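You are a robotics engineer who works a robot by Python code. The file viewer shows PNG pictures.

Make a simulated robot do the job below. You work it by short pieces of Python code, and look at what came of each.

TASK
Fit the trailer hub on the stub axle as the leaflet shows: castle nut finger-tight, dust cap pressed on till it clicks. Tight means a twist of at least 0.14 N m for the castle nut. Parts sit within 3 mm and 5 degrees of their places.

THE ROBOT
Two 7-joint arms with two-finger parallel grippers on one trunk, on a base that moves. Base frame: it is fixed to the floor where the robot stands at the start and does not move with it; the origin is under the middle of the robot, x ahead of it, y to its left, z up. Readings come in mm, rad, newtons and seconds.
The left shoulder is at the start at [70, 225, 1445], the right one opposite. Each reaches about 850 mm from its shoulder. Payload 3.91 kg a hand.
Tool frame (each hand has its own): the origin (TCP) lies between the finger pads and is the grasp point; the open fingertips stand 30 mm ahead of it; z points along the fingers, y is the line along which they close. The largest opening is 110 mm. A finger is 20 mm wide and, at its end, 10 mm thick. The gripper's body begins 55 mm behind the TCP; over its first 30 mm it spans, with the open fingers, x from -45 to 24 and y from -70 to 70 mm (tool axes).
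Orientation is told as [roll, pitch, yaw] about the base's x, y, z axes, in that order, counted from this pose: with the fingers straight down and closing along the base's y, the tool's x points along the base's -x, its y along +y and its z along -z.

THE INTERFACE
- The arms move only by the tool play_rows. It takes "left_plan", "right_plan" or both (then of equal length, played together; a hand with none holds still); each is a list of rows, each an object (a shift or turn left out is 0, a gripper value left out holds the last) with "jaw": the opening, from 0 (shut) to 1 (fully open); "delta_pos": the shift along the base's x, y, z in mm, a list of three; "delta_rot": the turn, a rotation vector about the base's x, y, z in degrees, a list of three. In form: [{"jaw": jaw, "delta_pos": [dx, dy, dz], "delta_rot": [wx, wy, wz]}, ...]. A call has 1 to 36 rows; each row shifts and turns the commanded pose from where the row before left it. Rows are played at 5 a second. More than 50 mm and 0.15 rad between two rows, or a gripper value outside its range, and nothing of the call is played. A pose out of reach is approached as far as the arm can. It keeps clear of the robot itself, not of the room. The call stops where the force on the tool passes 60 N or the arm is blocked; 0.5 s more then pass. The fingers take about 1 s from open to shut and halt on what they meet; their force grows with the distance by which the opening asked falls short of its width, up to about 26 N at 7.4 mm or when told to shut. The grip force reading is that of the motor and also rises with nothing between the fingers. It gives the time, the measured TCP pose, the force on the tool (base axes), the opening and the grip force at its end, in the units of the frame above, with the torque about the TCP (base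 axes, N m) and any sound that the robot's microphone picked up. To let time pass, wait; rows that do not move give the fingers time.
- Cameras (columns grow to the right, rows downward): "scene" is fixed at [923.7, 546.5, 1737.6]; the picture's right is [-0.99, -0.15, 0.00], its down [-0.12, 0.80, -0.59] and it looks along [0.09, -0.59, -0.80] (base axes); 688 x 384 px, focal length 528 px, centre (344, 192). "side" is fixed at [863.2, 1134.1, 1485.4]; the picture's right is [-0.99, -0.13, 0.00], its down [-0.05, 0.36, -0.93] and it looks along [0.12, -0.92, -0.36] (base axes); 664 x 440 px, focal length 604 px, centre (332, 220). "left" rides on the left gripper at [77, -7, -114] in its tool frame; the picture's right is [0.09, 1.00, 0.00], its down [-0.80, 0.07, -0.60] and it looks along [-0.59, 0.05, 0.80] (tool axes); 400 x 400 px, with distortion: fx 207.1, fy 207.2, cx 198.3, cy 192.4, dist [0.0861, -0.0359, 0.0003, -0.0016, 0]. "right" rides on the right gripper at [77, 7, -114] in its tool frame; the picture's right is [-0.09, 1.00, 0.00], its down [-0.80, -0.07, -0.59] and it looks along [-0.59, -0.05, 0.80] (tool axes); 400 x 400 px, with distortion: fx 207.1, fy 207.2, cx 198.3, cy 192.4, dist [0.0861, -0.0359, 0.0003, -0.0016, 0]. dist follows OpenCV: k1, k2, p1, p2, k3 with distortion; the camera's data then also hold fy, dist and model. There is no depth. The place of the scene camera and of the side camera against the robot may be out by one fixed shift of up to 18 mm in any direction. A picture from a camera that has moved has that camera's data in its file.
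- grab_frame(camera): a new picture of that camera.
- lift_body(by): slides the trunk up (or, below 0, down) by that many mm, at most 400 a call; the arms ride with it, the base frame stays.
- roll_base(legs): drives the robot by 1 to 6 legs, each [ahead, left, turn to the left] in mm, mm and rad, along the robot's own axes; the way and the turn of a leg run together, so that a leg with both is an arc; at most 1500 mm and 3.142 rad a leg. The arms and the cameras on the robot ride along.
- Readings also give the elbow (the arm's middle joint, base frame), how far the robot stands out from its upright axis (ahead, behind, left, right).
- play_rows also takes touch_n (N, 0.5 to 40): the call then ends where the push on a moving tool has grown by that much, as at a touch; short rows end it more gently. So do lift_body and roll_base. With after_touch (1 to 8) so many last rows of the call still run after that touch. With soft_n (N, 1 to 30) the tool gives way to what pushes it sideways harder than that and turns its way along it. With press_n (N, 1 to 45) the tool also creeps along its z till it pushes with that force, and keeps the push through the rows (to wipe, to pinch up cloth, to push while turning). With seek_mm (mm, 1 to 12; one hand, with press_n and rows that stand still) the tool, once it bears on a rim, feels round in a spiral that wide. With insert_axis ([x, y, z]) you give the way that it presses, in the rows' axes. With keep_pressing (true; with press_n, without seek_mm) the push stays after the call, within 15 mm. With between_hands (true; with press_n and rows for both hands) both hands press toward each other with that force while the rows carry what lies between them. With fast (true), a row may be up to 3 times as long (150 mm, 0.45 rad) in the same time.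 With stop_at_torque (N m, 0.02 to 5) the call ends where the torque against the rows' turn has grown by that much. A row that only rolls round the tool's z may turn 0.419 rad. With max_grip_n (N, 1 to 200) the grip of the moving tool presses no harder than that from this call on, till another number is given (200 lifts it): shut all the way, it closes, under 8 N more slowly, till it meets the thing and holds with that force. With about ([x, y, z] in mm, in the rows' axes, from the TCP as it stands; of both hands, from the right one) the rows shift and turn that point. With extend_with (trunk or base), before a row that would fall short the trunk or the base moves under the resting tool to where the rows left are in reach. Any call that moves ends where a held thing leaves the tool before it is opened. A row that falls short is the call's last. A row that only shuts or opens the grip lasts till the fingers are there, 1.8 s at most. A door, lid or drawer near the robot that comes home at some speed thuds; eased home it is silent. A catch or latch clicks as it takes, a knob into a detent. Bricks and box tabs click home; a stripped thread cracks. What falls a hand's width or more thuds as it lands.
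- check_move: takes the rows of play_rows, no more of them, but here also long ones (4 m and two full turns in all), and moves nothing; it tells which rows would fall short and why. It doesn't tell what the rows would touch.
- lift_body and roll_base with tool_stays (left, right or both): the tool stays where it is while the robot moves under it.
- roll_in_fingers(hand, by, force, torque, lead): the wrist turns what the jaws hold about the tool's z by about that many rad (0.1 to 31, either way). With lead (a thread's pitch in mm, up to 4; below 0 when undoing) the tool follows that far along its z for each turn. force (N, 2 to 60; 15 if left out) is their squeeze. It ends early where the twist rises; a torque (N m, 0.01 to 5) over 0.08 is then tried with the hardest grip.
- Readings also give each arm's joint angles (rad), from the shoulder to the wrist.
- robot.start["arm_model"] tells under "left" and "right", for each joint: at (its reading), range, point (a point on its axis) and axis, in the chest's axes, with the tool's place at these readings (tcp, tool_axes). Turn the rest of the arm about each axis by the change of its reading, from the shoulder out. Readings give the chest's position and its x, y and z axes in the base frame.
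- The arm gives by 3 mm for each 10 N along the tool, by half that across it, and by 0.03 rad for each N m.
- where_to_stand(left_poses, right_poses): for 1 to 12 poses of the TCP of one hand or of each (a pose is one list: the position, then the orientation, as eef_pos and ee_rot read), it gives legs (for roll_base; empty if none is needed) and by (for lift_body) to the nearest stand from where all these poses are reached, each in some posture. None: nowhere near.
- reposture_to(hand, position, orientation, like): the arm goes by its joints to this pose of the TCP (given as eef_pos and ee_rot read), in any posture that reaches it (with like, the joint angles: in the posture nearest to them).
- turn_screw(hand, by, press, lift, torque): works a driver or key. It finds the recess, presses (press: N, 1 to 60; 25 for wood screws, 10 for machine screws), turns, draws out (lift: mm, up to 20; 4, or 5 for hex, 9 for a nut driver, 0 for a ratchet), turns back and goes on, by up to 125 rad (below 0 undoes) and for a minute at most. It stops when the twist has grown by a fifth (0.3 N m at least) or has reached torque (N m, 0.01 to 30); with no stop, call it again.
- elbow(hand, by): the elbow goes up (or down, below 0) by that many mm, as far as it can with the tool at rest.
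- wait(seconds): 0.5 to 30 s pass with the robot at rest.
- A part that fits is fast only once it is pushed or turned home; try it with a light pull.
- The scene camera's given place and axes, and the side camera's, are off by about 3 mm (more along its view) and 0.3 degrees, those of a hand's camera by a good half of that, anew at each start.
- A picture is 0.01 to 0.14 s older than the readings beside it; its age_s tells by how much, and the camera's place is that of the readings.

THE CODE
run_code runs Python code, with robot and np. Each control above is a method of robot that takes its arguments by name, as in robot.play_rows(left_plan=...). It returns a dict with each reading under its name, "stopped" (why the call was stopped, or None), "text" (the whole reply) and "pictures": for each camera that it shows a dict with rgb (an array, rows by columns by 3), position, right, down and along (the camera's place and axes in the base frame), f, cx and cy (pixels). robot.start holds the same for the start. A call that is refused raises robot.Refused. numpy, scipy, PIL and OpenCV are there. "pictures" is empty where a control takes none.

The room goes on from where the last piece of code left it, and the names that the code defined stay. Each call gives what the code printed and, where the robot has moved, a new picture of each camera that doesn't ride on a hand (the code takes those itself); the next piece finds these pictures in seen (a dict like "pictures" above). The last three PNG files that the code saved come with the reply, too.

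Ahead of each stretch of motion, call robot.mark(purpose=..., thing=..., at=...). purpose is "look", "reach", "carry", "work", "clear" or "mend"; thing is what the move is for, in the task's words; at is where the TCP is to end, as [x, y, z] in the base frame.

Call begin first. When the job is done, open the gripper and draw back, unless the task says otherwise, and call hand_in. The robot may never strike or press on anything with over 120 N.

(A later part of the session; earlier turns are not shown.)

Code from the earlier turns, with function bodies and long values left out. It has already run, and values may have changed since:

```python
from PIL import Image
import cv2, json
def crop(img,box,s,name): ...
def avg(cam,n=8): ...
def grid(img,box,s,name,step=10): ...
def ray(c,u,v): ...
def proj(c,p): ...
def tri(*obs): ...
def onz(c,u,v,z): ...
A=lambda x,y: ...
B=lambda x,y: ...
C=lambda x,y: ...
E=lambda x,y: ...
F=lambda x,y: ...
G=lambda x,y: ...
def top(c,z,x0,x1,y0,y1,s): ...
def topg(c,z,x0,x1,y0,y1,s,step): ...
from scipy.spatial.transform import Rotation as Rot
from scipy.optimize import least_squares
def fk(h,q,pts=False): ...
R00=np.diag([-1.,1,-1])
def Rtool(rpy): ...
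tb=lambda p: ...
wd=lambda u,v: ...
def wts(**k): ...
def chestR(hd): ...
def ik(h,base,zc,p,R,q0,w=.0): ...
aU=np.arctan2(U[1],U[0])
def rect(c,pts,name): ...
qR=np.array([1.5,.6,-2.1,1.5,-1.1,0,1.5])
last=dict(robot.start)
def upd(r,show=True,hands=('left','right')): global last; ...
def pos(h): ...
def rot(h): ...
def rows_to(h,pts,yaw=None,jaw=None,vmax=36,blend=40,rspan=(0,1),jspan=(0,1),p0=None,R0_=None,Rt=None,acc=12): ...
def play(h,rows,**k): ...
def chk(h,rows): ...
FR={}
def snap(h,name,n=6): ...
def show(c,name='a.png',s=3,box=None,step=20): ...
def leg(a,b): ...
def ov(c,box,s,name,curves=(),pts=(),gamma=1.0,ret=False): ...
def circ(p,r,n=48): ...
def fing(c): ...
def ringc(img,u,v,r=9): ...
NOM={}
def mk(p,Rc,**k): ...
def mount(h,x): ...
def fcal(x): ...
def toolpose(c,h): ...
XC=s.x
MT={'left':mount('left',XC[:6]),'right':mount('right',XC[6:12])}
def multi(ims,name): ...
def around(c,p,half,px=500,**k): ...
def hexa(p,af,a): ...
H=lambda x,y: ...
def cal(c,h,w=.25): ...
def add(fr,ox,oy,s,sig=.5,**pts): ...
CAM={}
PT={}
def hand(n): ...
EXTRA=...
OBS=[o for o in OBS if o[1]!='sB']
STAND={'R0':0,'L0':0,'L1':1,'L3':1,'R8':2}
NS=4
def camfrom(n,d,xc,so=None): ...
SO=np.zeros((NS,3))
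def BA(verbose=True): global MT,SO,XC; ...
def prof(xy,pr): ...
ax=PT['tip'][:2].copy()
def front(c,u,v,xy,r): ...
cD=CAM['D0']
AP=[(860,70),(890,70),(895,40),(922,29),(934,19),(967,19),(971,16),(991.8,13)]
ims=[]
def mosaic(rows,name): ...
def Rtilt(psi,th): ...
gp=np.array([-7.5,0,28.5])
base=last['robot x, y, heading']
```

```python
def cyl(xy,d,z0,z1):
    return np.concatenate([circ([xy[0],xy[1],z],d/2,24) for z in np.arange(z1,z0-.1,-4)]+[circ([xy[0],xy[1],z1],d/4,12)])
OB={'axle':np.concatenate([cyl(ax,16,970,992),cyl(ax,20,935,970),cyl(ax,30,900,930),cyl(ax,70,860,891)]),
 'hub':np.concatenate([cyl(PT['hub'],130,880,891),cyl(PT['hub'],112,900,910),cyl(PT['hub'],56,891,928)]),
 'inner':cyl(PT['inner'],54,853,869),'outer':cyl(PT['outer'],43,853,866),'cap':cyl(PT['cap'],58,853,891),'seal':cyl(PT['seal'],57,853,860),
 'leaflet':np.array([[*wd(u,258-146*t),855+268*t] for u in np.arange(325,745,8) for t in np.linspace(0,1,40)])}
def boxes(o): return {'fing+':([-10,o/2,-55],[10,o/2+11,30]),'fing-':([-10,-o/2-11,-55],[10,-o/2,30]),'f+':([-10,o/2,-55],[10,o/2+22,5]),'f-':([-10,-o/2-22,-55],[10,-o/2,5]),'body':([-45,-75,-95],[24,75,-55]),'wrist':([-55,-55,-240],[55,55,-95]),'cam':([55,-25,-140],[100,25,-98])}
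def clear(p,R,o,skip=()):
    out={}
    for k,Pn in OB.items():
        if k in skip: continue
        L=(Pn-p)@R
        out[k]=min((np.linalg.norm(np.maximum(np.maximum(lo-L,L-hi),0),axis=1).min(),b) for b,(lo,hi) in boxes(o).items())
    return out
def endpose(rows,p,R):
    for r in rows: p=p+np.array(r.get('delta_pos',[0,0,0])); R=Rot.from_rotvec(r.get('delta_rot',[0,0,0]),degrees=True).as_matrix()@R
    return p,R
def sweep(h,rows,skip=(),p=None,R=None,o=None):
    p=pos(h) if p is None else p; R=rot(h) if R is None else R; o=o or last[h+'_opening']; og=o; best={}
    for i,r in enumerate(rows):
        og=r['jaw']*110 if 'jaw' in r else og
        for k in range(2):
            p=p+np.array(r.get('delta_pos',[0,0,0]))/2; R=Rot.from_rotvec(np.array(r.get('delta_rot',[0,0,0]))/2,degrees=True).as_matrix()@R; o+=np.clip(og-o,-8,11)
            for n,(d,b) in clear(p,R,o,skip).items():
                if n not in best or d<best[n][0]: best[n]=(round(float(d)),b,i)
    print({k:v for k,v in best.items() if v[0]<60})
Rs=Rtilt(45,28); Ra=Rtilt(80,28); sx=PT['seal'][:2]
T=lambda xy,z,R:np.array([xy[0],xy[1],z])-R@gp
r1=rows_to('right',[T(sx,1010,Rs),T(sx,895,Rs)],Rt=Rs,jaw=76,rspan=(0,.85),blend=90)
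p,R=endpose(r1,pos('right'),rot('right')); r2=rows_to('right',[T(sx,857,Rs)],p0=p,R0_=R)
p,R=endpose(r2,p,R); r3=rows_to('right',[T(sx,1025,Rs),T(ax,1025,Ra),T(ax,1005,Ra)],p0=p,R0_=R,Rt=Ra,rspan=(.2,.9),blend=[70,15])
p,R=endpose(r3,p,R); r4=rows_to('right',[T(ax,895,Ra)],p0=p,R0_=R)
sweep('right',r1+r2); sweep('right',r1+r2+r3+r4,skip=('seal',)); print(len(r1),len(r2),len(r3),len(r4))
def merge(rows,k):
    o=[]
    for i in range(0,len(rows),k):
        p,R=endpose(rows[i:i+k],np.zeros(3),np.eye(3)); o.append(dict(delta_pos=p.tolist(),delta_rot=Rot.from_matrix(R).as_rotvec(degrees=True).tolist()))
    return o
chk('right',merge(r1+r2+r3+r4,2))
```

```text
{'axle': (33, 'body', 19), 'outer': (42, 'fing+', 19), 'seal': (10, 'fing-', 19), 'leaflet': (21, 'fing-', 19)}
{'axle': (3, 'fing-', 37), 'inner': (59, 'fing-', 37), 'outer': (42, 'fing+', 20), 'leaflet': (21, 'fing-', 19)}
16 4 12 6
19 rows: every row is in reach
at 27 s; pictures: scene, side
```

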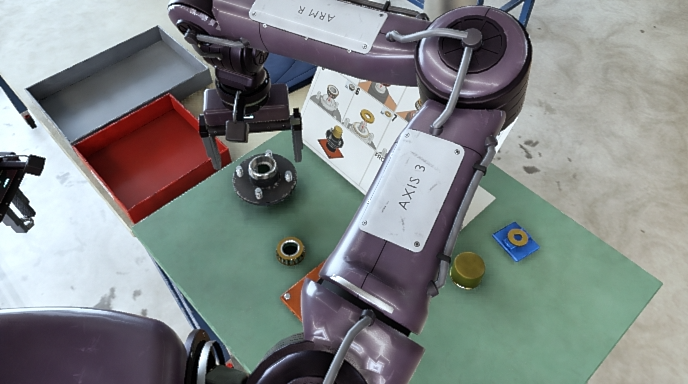

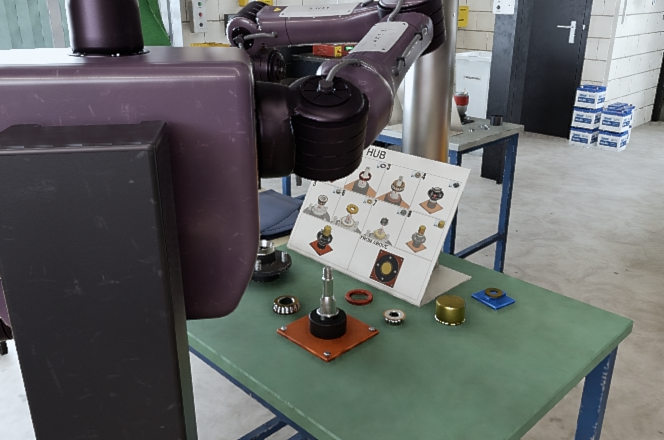

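```python
robot.mark(purpose='reach',thing='grease seal',at=T(sx,857,Rs).tolist())
play('right',r1); print('aim',T(sx,895,Rs),Rot.from_matrix(Rs@R00).as_euler('xyz').round(3).tolist())
c=cal(snap('right','R10'),'right'); ov(c,(0,0,400,250),4,'a.png',[fing(c)]+prof(sx,[(860,57),(860,40)])+prof(ax,[(890.5,70),(991.8,13)])+prof(PT['outer'],[(866.2,43)])+prof(PT['inner'],[(869.2,48)]),pts=[PT[k] for k in('bB','bR','bL','bF','pBL','pBR')])
```

```text
t 31.2 stopped: None base [1160.9, 574.1, -1.301] chest z 1314.0
  right eef_pos=[954.6, 4.1, 923.8] ee_rot=[0.001, 0.493, 0.137] force=[-0.2, 0.7, -1.0] torque=[-0.03, 0.01, -0.03] opening=76.1 grip_force=0.0 joint angles=[1.726, 0.525, -2.393, 1.452, -1.272, -0.031, 1.044] elbow=[899.4, 153.4, 1340.3]
  extra {"right joints allow a turn about the tool's z of": [1.92, -4.014]}
aim [956.59   3.83 923.69] [0.0, 0.489, 0.137]
at 31 s; pictures: scene, side, a.png
```

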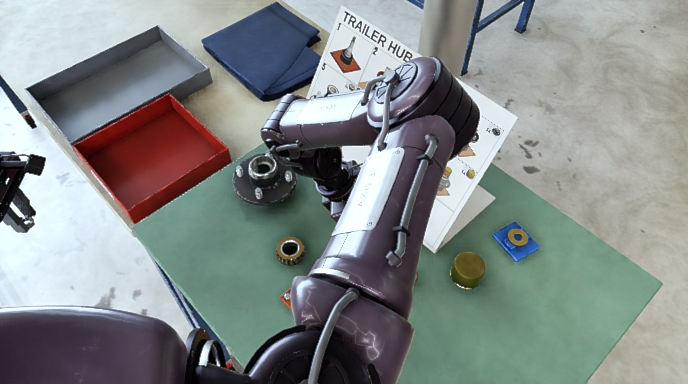

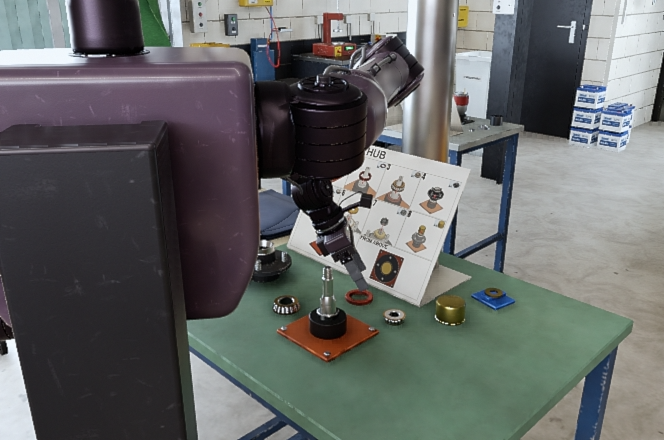

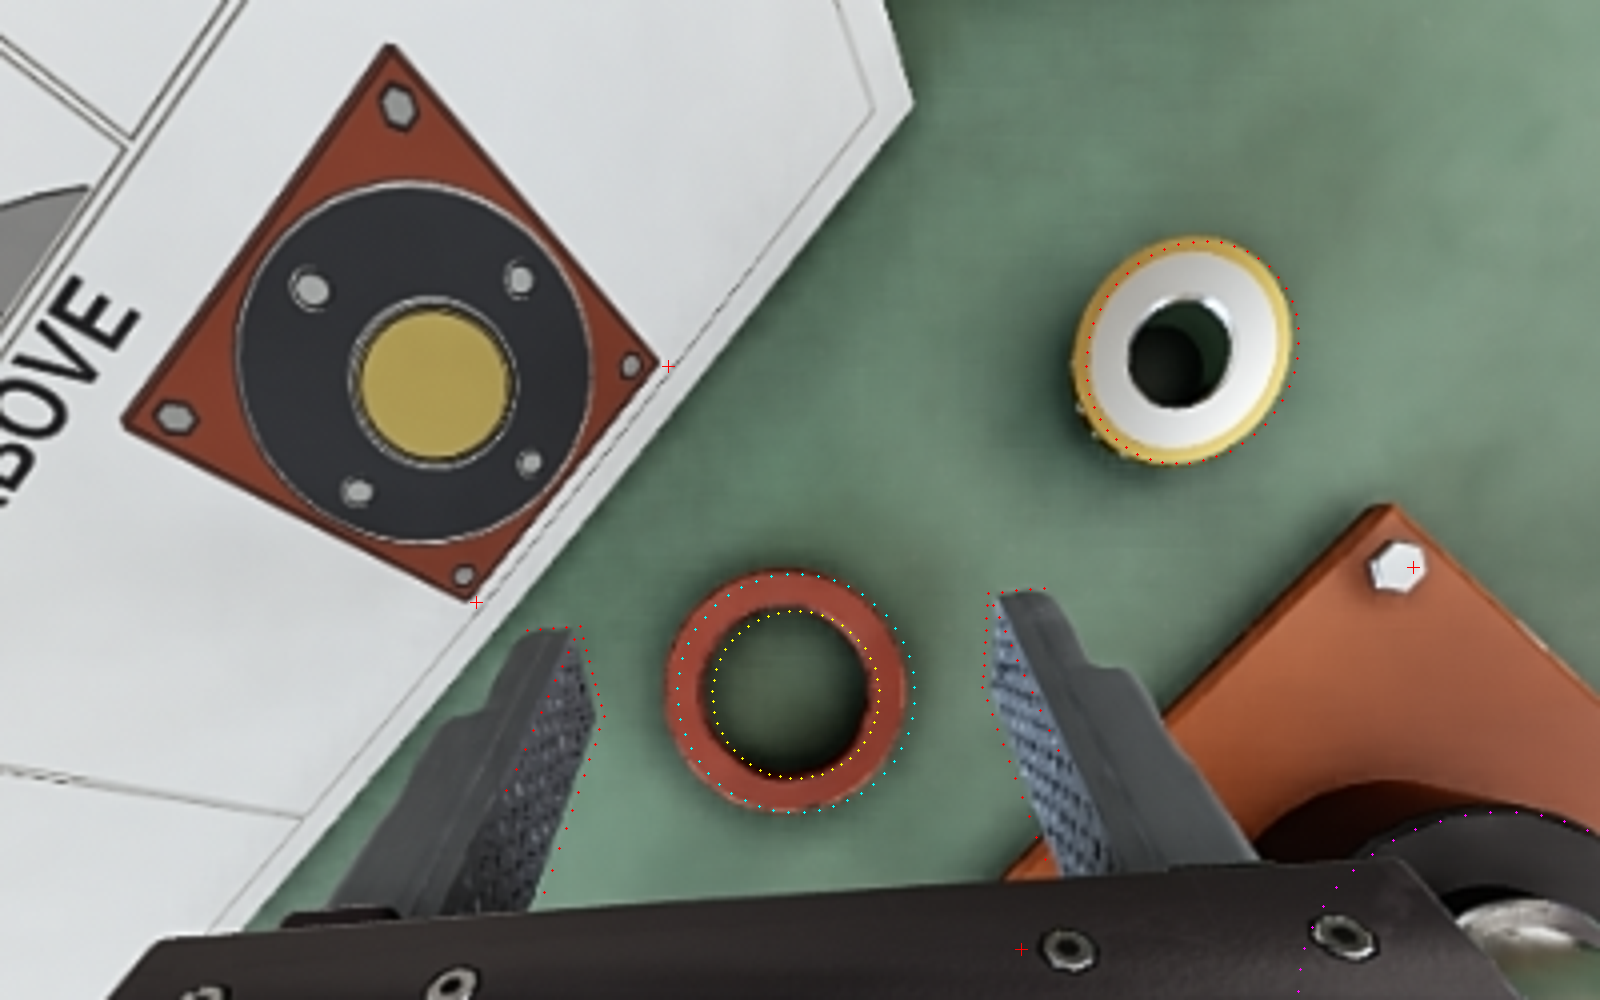

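```python
add('R10',0,0,4,seal=(786,691),outer=(1184,352),bR=(1400,566),pBR=(660,364),pBL=(468,603),pTL=(119,422),pTR=(390,41))
BA(('R9','R10','D0','S0'))
for k in('seal','outer','inner','tip','bR','hub','lf'): print(k,PT[k])
c=cal(FR['R10'],'right'); print(onz(c,786/4,691/4,860), CAM['R10']['tcp'])
```

```text
mount [ 1.67 -1.02 -3.03] [-1.2  -0.58  0.96] [1.18 1.27 2.11] [-0.54 -1.48 -0.52] stands [[-1.2, 3.4, 1.4], [-0.4, 0.5, -2.6], [0.0, 1.5, -3.5], [0.0, -0.0, -0.0]]
D0 [ -1.32  -0.35 -11.71] [ 0.26 -1.59  0.25] rms 0.18 max 0.56 bl4
R10 [-0.03  0.56 -0.31] [ 0.09 -0.28 -0.33] rms 0.15 max 0.43 seal
R9 [ 0.06 -0.6   0.24] [-0.28  0.55  0.85] rms 0.33 max 1.08 pTR
S0 [-3.69 -0.25 -3.53] [-1.35  0.44 -1.2 ] rms 0.21 max 0.50 bl4
seal [949.32   1.07 859.35]
outer [873.26  80.84 866.09]
inner [1095.15   58.22  868.87]
tip [997.43 142.92 991.22]
bR [914.08 133.34 863.16]
hub [1176.32  -84.5   927.81]
lf [ 703.47 -129.48  853.95]
[948.9    0.51 860.  ] [954.5    4.49 923.72]
at 31 s; pictures: none, as the robot has not moved
```

```python
sx=np.array([949.1,0.6])
rw=rows_to('right',[T(sx,872,Rs),T(sx,855.5,Rs)],Rt=Rs,vmax=5,acc=4,blend=10)
play('right',rw,touch_n=3)
c=cal(snap('right','R11'),'right'); print('grasp point',c['tcp']+c['R']@gp)
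d=snap('side','D11'); d=dict(CAM['D0'],rgb=d['rgb'])
multi([around(c,[*sx,858],65,900,curves=[fing(c)]+prof(sx,[(859.4,57),(859.4,40)]),pts=[c['tcp']+c['R']@gp]),around(d,[*sx,865],30,900,curves=[fing(c)],gamma=.7)],'a.png')
```

```text
t 33.3 stopped: None base [1160.9, 574.1, -1.301] chest z 1316.8
  right eef_pos=[958.2, 1.0, 884.4] ee_rot=[-0.005, 0.483, 0.137] force=[0.5, -0.7, -1.3] torque=[0.0, -0.01, -0.01] opening=76.1 grip_force=0.1 joint angles=[1.592, 0.511, -2.337, 1.339, -1.236, -0.089, 1.007] elbow=[902.5, 151.7, 1307.5]
  extra {"right joints allow a turn about the tool's z of": [2.094, -4.014]}
grasp point [951.51  -0.25 855.83]
at 33 s; pictures: scene, side, a.png
```

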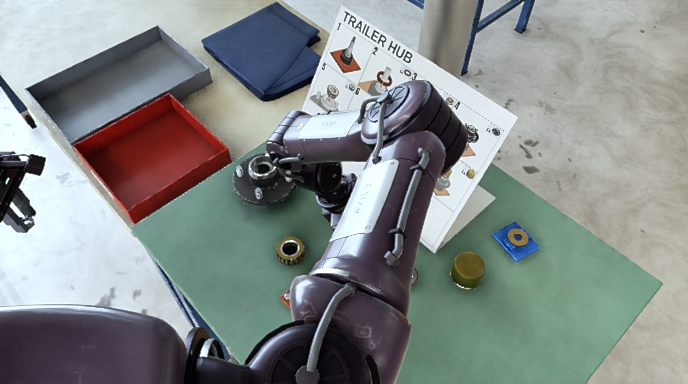

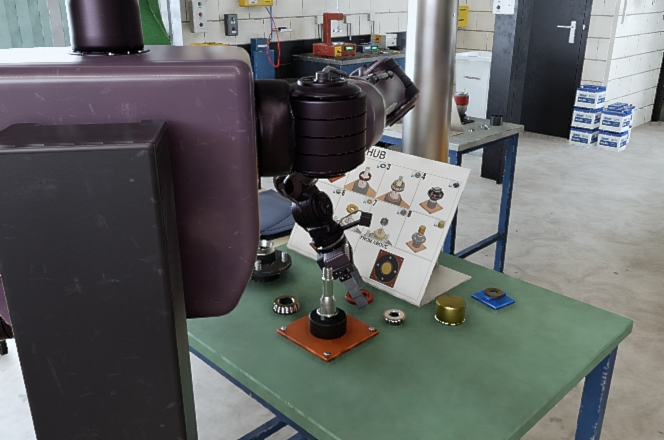

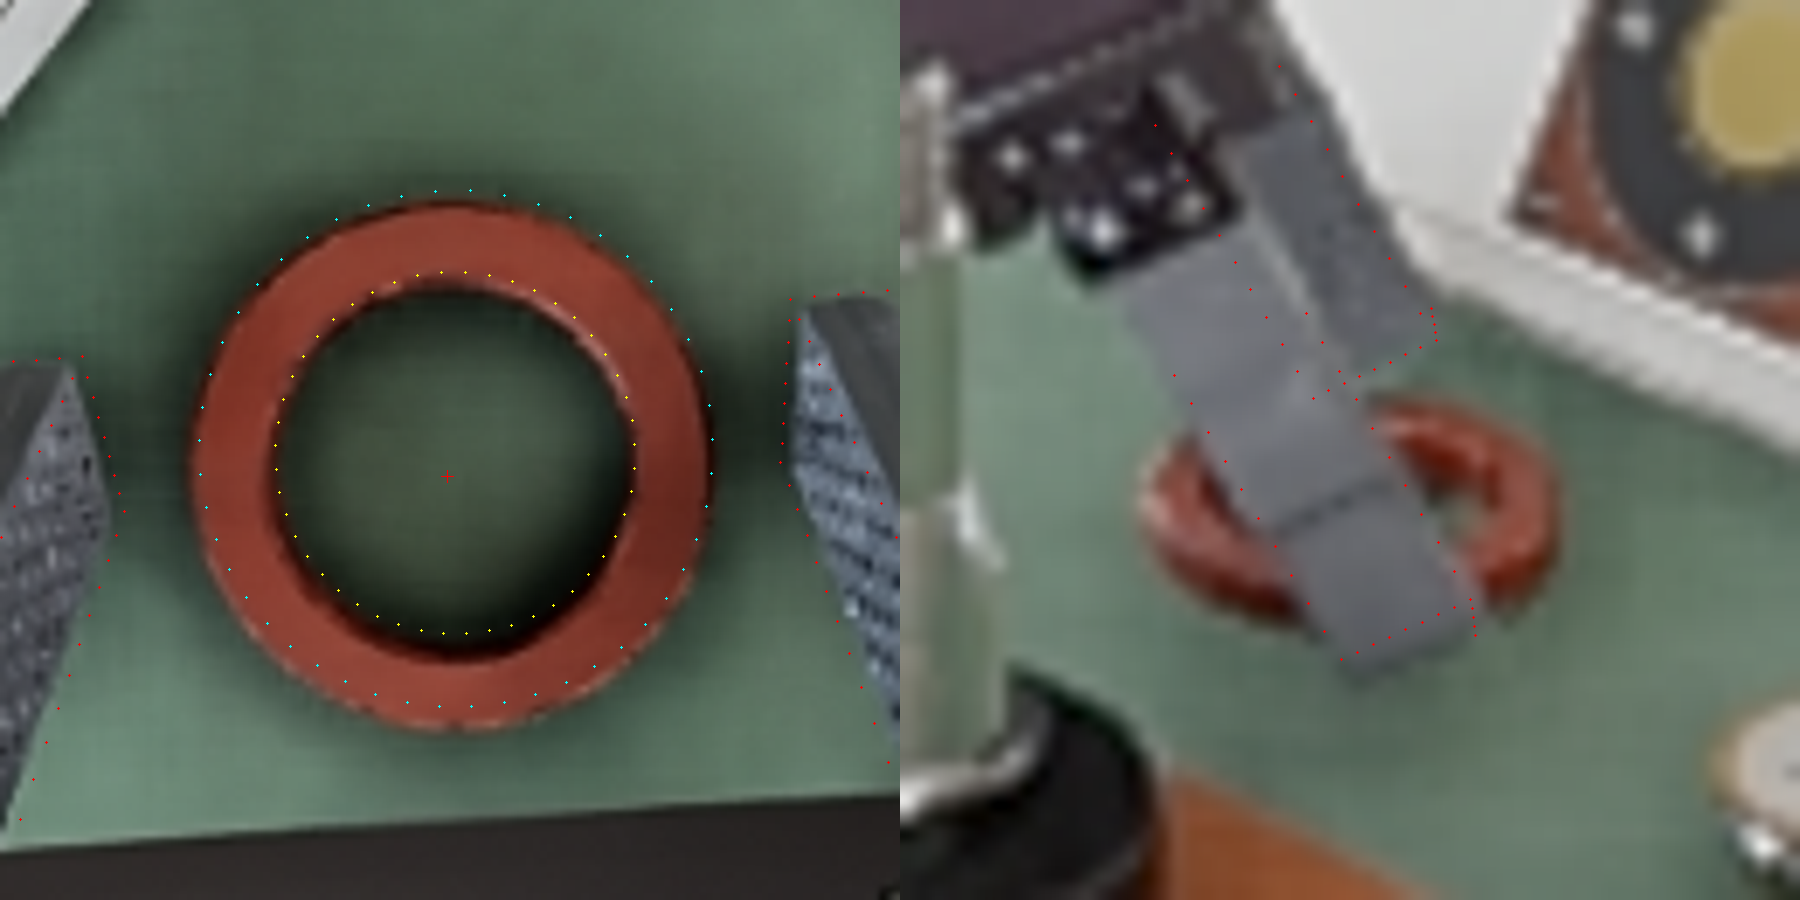

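```python
CMD={'right':[T(sx,855.6,Rs)+[1.6,-.3,0],Rot.from_matrix([Rs,rot('right')]).mean().as_matrix()]}
_play=play
def play(h,rows,g=.3,**k):
    r=_play(h,rows,**k)
    if r['stopped'] or h not in CMD or any(a in k for a in('soft_n','press_n')): CMD[h]=[pos(h),rot(h)]
    else:
        p,R=endpose(rows,*CMD[h]); print('   meas-cmd',pos(h)-p,Rot.from_matrix(rot(h)@R.T).as_rotvec()*1e3)
        CMD[h]=[p+g*(pos(h)-p),Rot.from_matrix([R,rot(h)]).mean([1-g,g]).as_matrix()]
    return r
def rt(h,pts,**k): return rows_to(h,pts,p0=CMD[h][0],R0_=CMD[h][1],**k)
play('right',[dict(jaw=0)])
c=cal(snap('right','R12'),'right'); ims=[around(c,[*sx,858],65,800,curves=[fing(c)],pts=[c['tcp']+c['R']@gp])]
if 52<last['right_opening']<60:
    ax=PT['tip'][:2].copy()
    robot.mark(purpose='carry',thing='grease seal',at=T(ax,894,Ra).tolist())
    rw=rt('right',[T(sx,1025,Rs),T(ax,1025,Ra),T(ax,1003,Ra)],Rt=Ra,rspan=(.2,.9),blend=[60,18],vmax=30,acc=10)
    sweep('right',rw,skip=('seal',))
    play('right',rw)
    c=cal(snap('right','R13'),'right'); ov(c,(50,20,350,240),5,'b.png',prof(ax,[(890.5,70),(991.2,13)]),pts=[PT[k] for k in('bB','bR','bL','bF')])
multi(ims,'a.png')
```

```text
t 34.4 stopped: None base [1160.9, 574.1, -1.301] chest z 1316.8
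  right eef_pos=[957.9, 0.9, 884.5] ee_rot=[0.0, 0.483, 0.136] force=[0.1, -0.1, 0.3] torque=[-0.02, 0.01, -0.01] opening=54.9 grip_force=26.0 joint angles=[1.592, 0.51, -2.335, 1.333, -1.237, -0.084, 1.002] elbow=[902.5, 151.7, 1307.5]
  extra {'left_mean force': [0.23, -0.05, -0.38], 'right_mean force': [0.03, 0.2, 0.13], "right joints allow a turn about the tool's z of": [2.094, -4.014]}
   meas-cmd [ 0.51 -0.32  0.21] [ 2.58 -2.52 -2.11]
{'axle': (20, 'fing+', 13), 'outer': (52, 'fing+', 0), 'leaflet': (26, 'fing-', 0)}
t 37.7 stopped: None base [1160.9, 574.1, -1.301] chest z 1314.5
  right eef_pos=[1003.6, 148.9, 1031.1] ee_rot=[-0.001, 0.489, 0.748] force=[0.5, 0.1, -0.3] torque=[0.03, 0.03, 0.02] opening=54.9 grip_force=26.2 joint angles=[2.15, 0.565, -2.405, 2.346, -1.337, -0.183, 1.141] elbow=[876.5, 187.7, 1447.6]
  extra {"right joints allow a turn about the tool's z of": [1.92, -4.189]}
   meas-cmd [ 1.22  1.38 -0.59] [-0.86 -0.37  0.71]
at 38 s; pictures: scene, side, b.png, a.png
```

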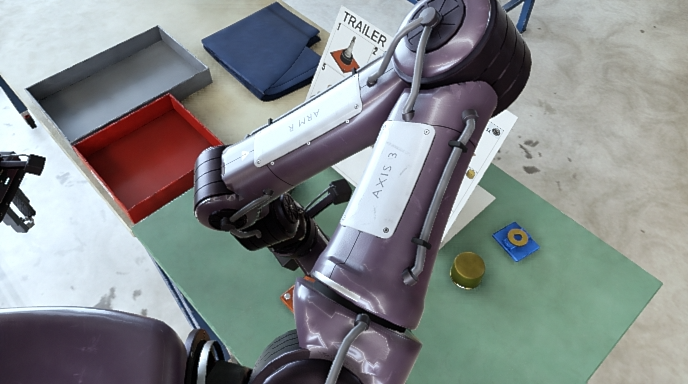

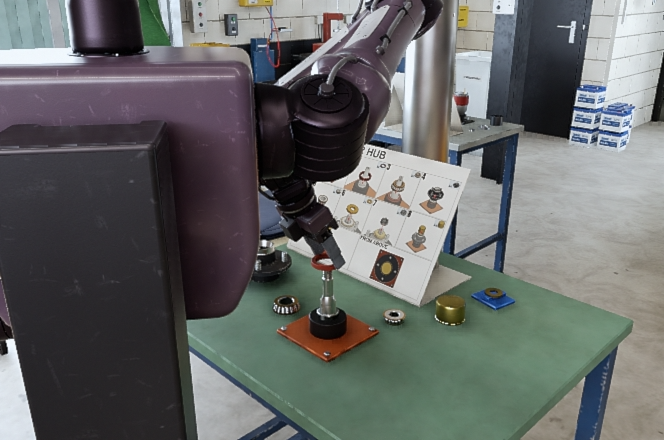

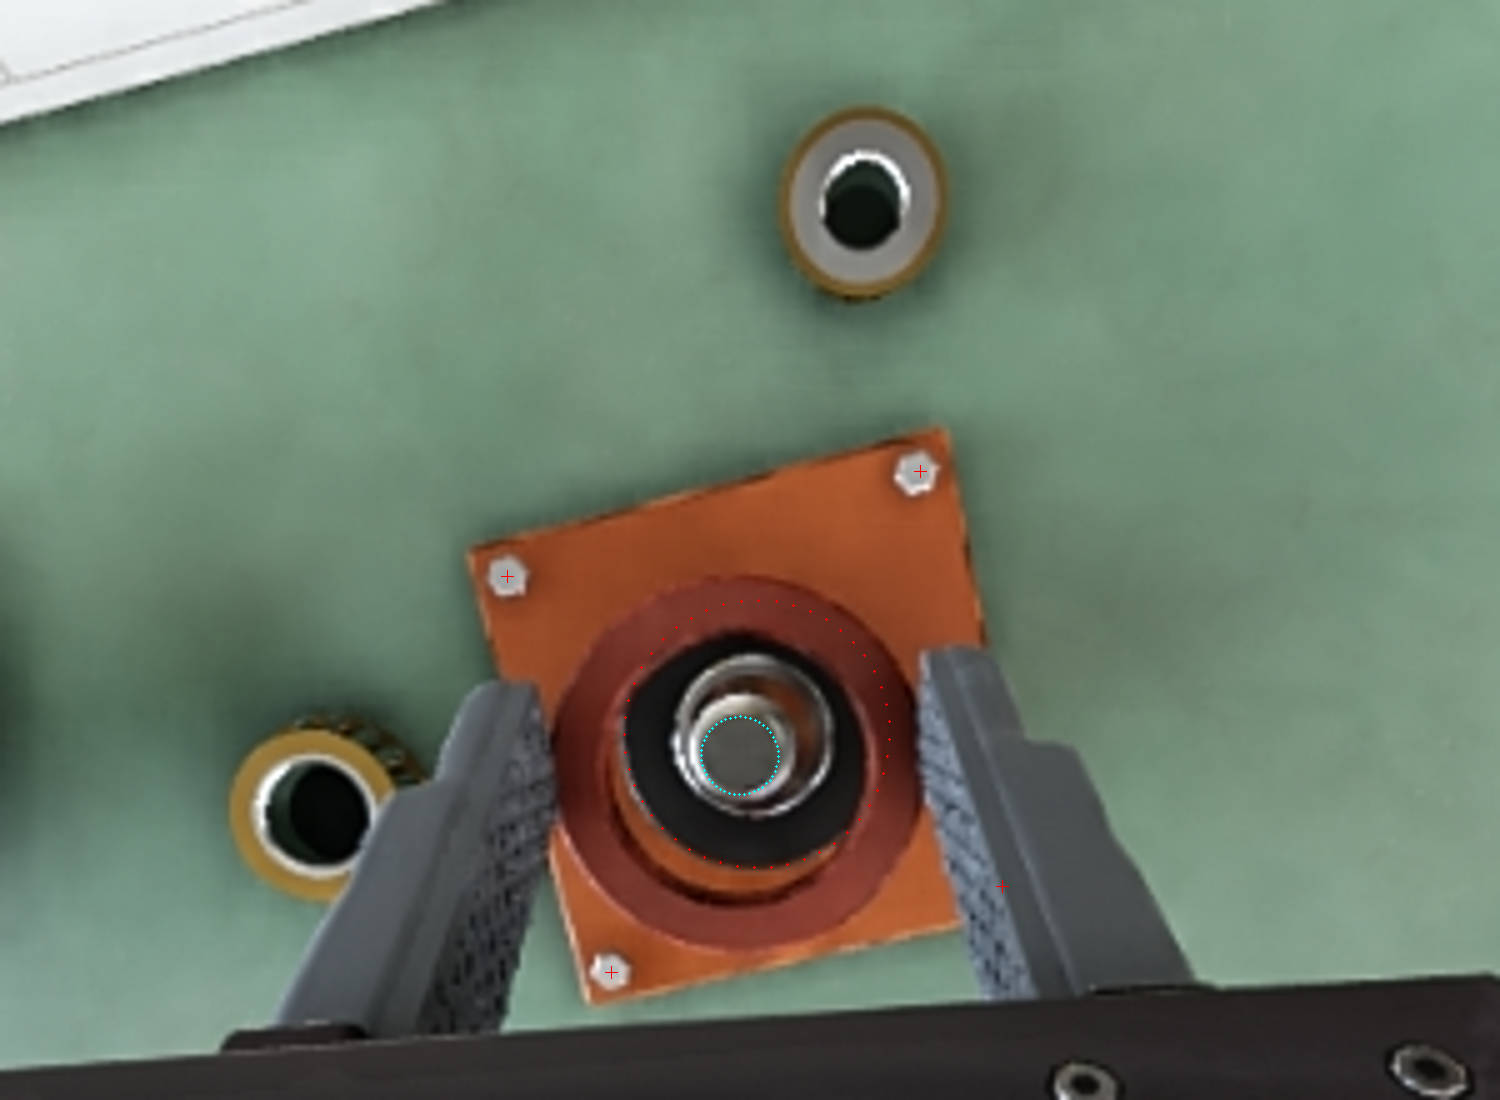

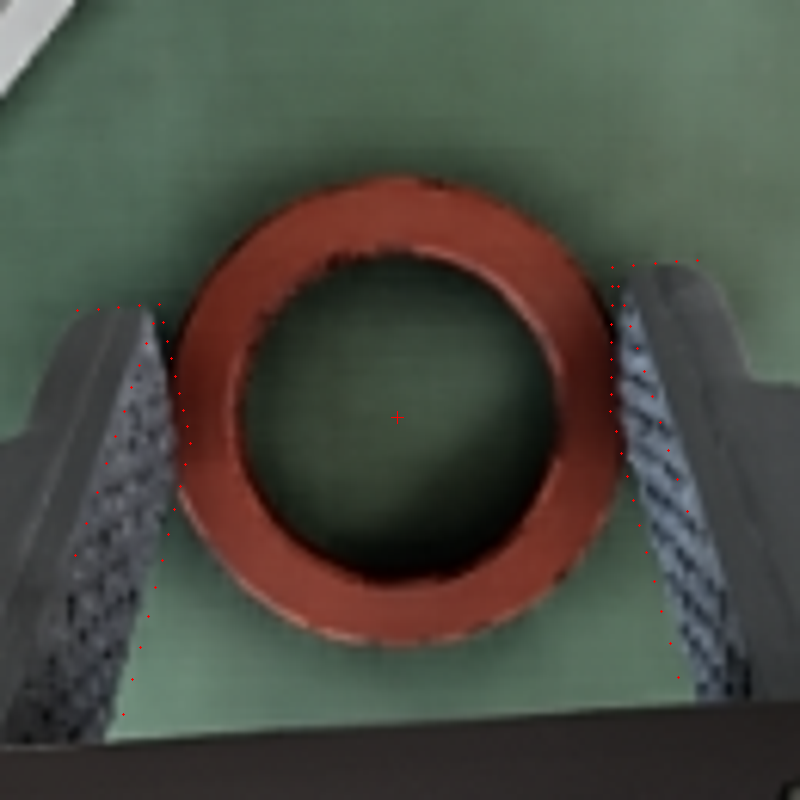

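```python
def side(name): d=snap('side',name); return dict(CAM['D0'],rgb=d['rgb'])
d=side('D13'); c=cal(FR['R13'],'right'); c12=cal(FR['R12'],'right')
u,v=proj(c12,[*sx,858])[0]; uv=(int(u-65)+400/800*130,int(v-65)+411/800*130)
sealT=c12['R'].T@(onz(c12,*uv,859.5)-c12['tcp']); print(sealT)
ps=c['tcp']+c['R']@sealT; print(ps)
cv=[circ(ps,28.5),circ(ps-[0,0,7],28.5),circ(ps,20.5)]
multi([around(c,ps,45,800,curves=cv[::2],gamma=.7),around(d,ps,24,800,curves=cv[:2],gamma=.8)],'a.png')
around(c,PT['tip'],22,900,gamma=.9).save('b.png')
```

```text
[-4.85  0.58 25.57]
[ 997.38  143.73 1006.32]
at 38 s; pictures: a.png, b.png
```

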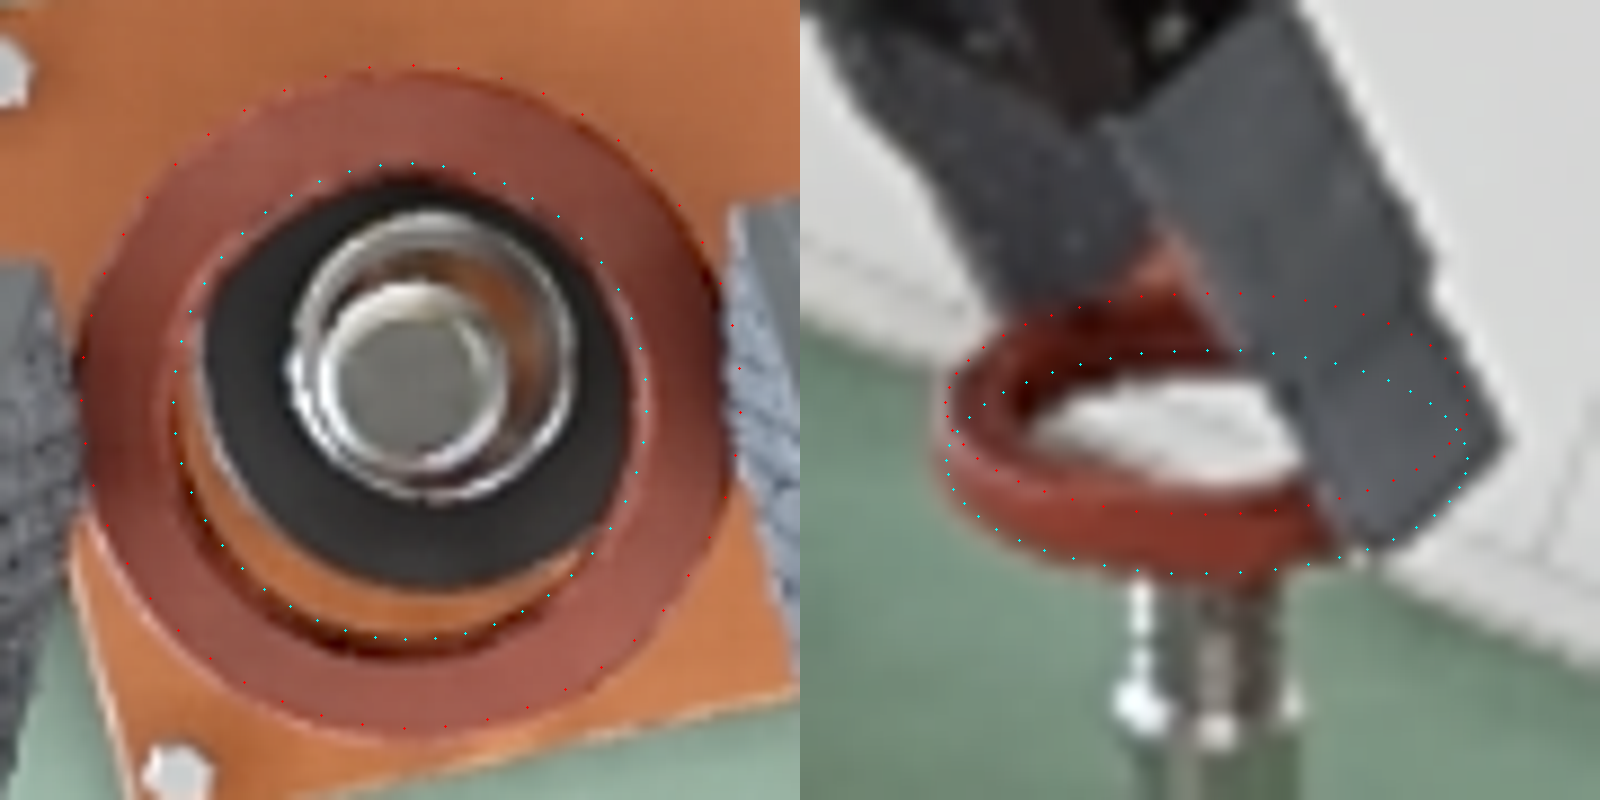

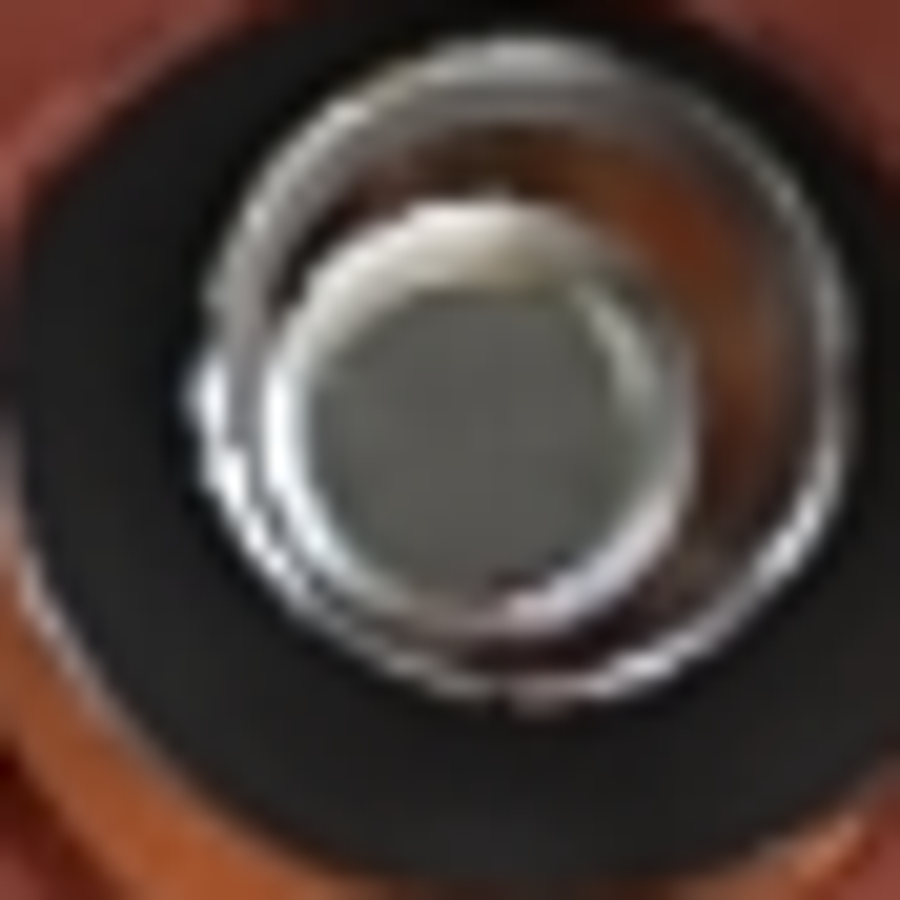

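```python
add('R13',50,20,5,outer=(865,201),bR=(915,471),bB=(508,577),bL=(610,972),inner=(314,815),tip=(741,753))
BA(('R9','R10','R13','D0','S0'))
for k in('outer','inner','tip','hub'): print(k,PT[k])
ax=PT['tip'][:2].copy(); c=CAM['R13']; ps=c['tcp']+c['R']@sealT; dxy=ax-ps[:2]; print(dxy)
p=CMD['right'][0]
play('right',rt('right',[p+[*dxy,-30],p+[*dxy,914-ps[2]]],vmax=20,acc=8,blend=15))
c=cal(snap('right','R14'),'right'); d=side('D14'); ps=c['tcp']+c['R']@sealT; print(ps)
cv=[circ(ps,28.5),circ(ps-[0,0,7],28.5),circ(ps,20.5)]
multi([around(c,ps,70,900,curves=cv[::2]+prof(ax,[(890.5,70),(991.2,13)]),gamma=.7),around(d,ps+[0,0,25],42,900,curves=cv[:2]+[fing(c)],gamma=.8)],'a.png')
```

```text
mount [ 1.63 -0.94 -2.99] [-0.9  -0.52  1.14] [1.15 1.11 2.11] [-1.32 -1.49 -1.13] stands [[-0.9, 2.7, 1.6], [-0.0, 0.3, -2.2], [-0.3, 0.7, -2.9], [0.0, -0.0, -0.0]]
D0 [ -2.02  -1.43 -11.92] [ 0.31 -1.97  0.83] rms 0.18 max 0.56 bl4
R10 [ 0.05  0.32 -0.32] [ 0.02 -0.31 -0.28] rms 0.15 max 0.45 seal
R13 [ 0.08  0.29 -0.12] [ 0.54  0.49 -0.33] rms 0.27 max 0.51 bR
R9 [-0.1  -0.67  0.32] [-0.31  0.73  1.  ] rms 0.33 max 1.10 pTR
S0 [-4.1  -0.61 -4.16] [-1.63  0.21 -0.54] rms 0.22 max 0.50 bl4
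outer [873.39  80.47 866.38]
inner [1095.27   57.85  869.2 ]
tip [997.27 142.87 991.43]
hub [1176.31  -84.4   928.08]
[-0.17 -1.17]
t 39.4 stopped: None base [1160.9, 574.1, -1.301] chest z 1314.8
  right eef_pos=[1001.9, 147.5, 938.4] ee_rot=[0.002, 0.488, 0.749] force=[-1.5, 0.6, -0.5] torque=[0.0, 0.02, -0.01] opening=54.9 grip_force=26.0 joint angles=[1.843, 0.51, -2.459, 2.159, -1.25, -0.421, 1.127] elbow=[902.2, 154.1, 1373.7]
  extra {"right joints allow a turn about the tool's z of": [1.92, -4.014]}
   meas-cmd [-0.68  0.74 -0.91] [2.02 0.81 0.09]
[995.87 142.54 913.61]
at 39 s; pictures: scene, side, a.png
```

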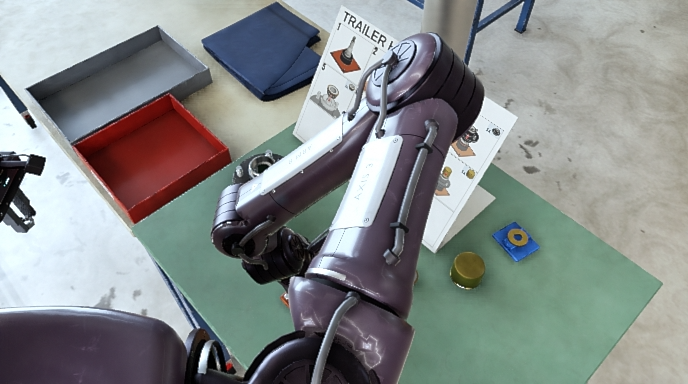

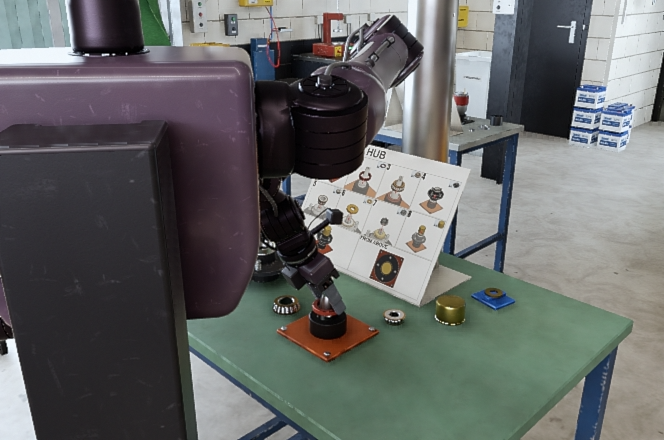

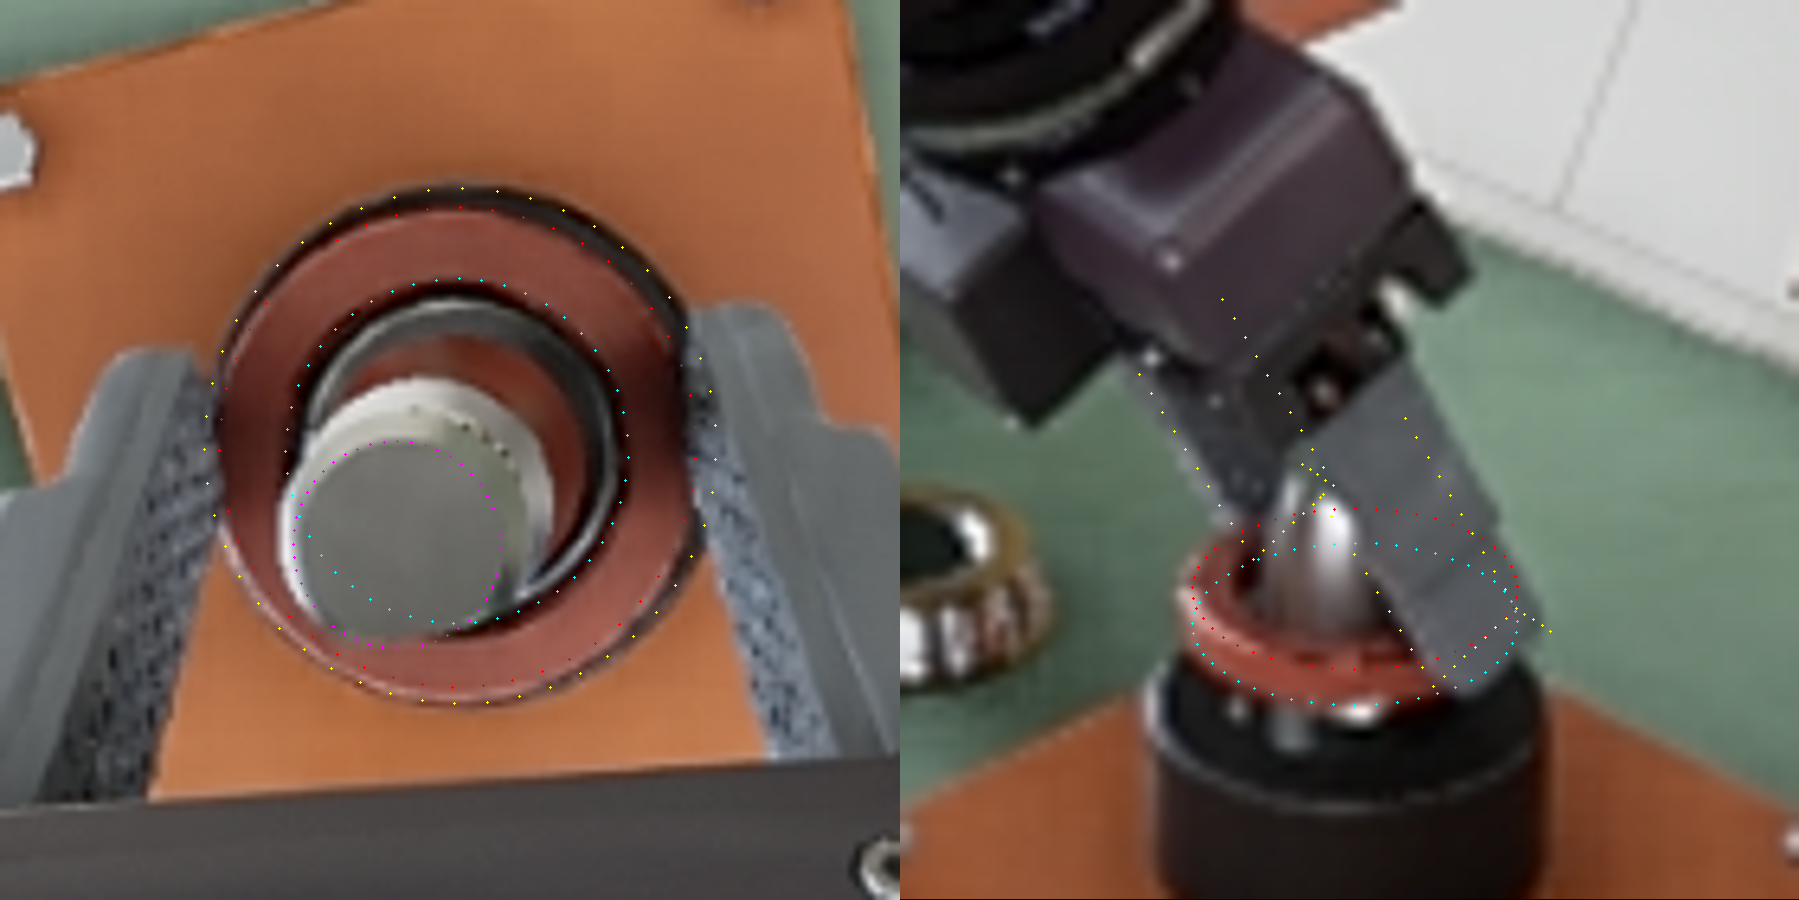

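```python
p=CMD['right'][0]
play('right',rt('right',[p+[.5,-.4,-4],p+[.5,-.4,-18.5]],vmax=2.5,acc=3,blend=2),touch_n=6)
c=cal(snap('right','R15'),'right'); d=side('D15'); ps=c['tcp']+c['R']@sealT; print(ps)
cv=[circ(ps,28.5),circ(ps-[0,0,7],28.5),circ(ps,20.5)]
multi([around(c,ps,70,900,curves=cv[::2]+prof(ax,[(890.5,70),(991.2,13)]),gamma=.7),around(d,ps+[0,0,25],42,900,curves=cv[:2],gamma=.8)],'a.png')
```

```text
t 41.0 stopped: stopped in row 6 (right hand): the force on the tool changed by as much as was asked; the commanded pose now lies on the row's line, as far along as the tool got base [1160.9, 574.1, -1.301] chest z 1314.7
  right eef_pos=[1002.3, 145.9, 933.6] ee_rot=[-0.001, 0.489, 0.748] force=[0.8, 0.1, -0.1] torque=[-0.01, 0.02, -0.01] opening=54.9 grip_force=25.6 joint angles=[1.824, 0.504, -2.461, 2.142, -1.241, -0.433, 1.122] elbow=[903.0, 155.8, 1367.4]
  extra {"right joints allow a turn about the tool's z of": [1.92, -4.014], 'stopped in row 6 (right hand)': "the force on the tool changed by as much as was asked; the commanded pose now lies on the row's line, as far along as the tool got"}
[996.07 141.13 908.6 ]
at 41 s; pictures: scene, side, a.png
```

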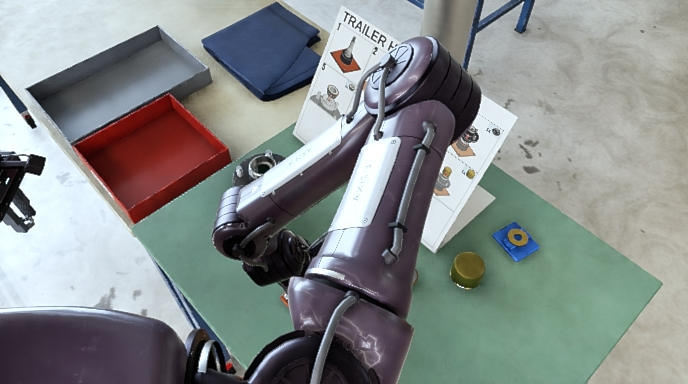

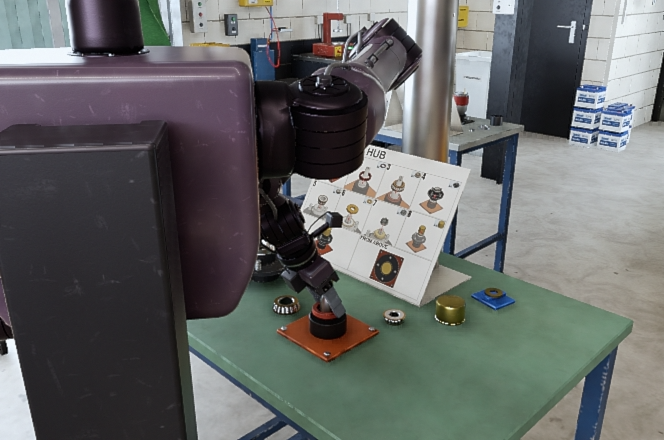

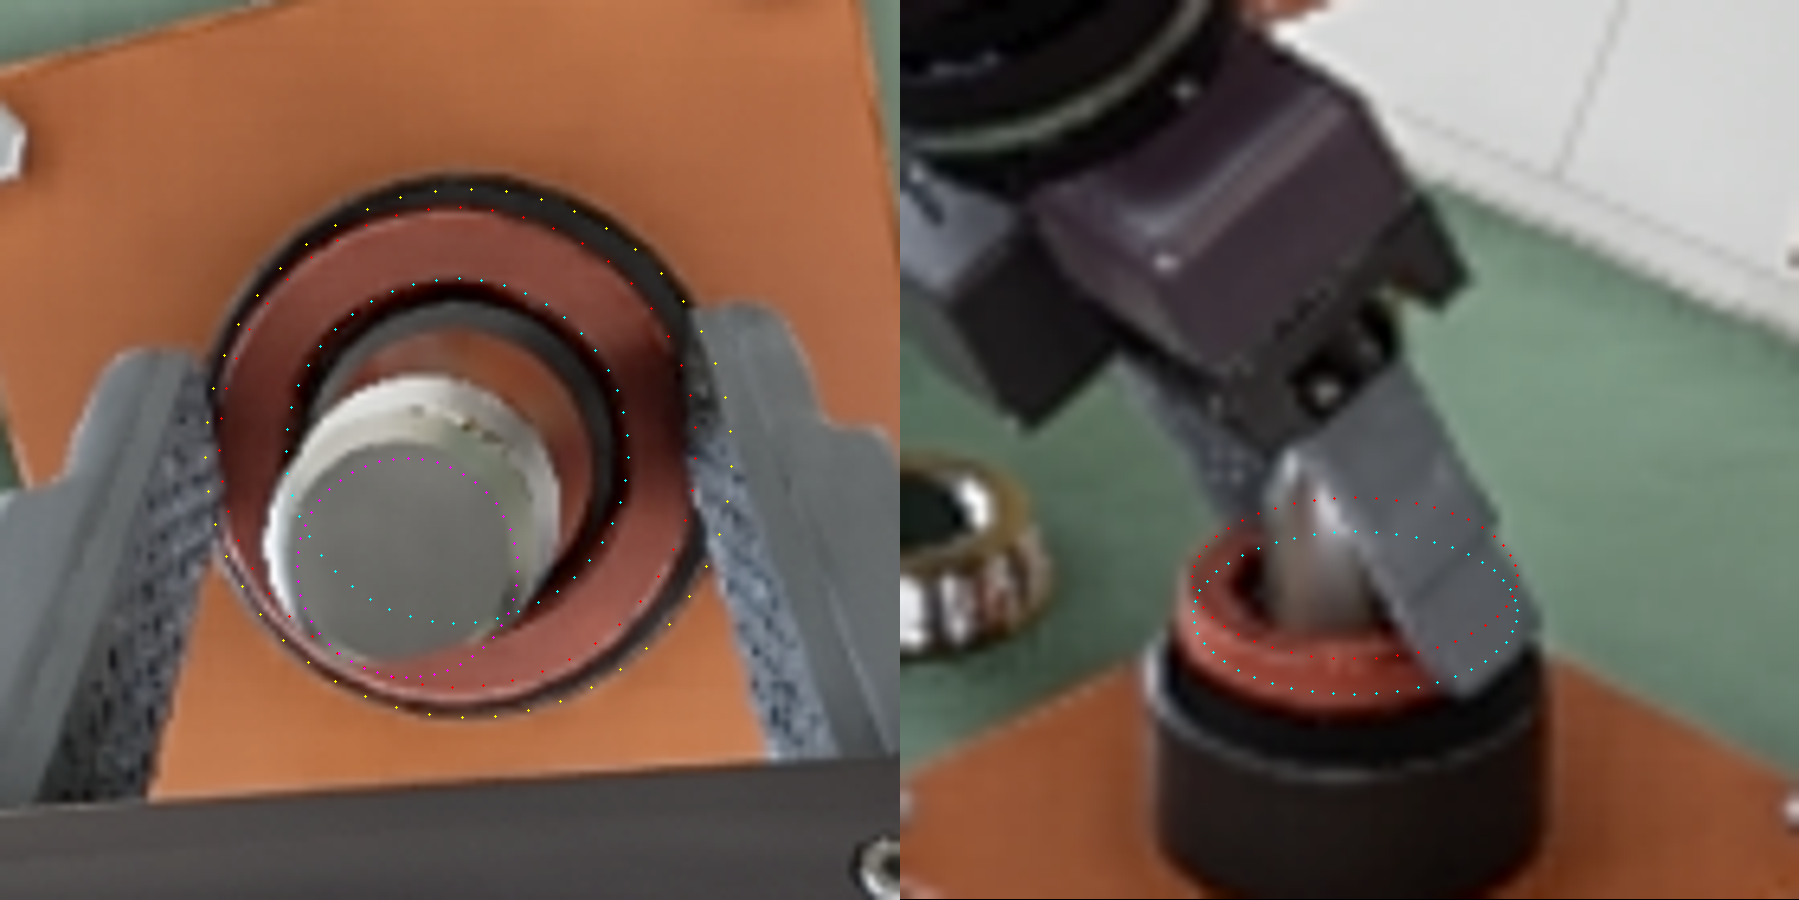

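```python
robot.mark(purpose='work',thing='grease seal',at=(pos('right')-[0,0,10]).tolist())
r=play('right',[dict() for i in range(6)],press_n=12,insert_axis=[0,0,-1])
c=cal(snap('right','R16'),'right'); d=side('D16'); ps=c['tcp']+c['R']@sealT; print(ps)
cv=[circ(ps,28.5),circ(ps-[0,0,7],28.5),circ(ps,20.5)]
multi([around(c,ps,70,900,curves=cv[::2]+prof(ax,[(890.5,70),(991.2,13)]),gamma=.7),around(d,[*ax,925],42,900,curves=prof(ax,[(890.5,57),(897.5,57)]),gamma=.8)],'a.png')
```

```text
t 42.5 stopped: None base [1160.8, 574.1, -1.301] chest z 1315.5
  right eef_pos=[1002.3, 146.9, 923.5] ee_rot=[-0.006, 0.494, 0.746] force=[-2.5, 0.7, 10.5] torque=[-0.07, -0.02, -0.01] opening=54.9 grip_force=25.9 joint angles=[1.796, 0.492, -2.468, 2.119, -1.23, -0.452, 1.122] elbow=[905.5, 152.8, 1363.0]
  extra {'left_mean force': [-0.09, 0.09, -0.36], 'right_mean force': [-1.25, 0.54, 4.15], "right joints allow a turn about the tool's z of": [1.92, -4.014]}
[996.33 141.44 898.8 ]
at 43 s; pictures: scene, side, a.png
```

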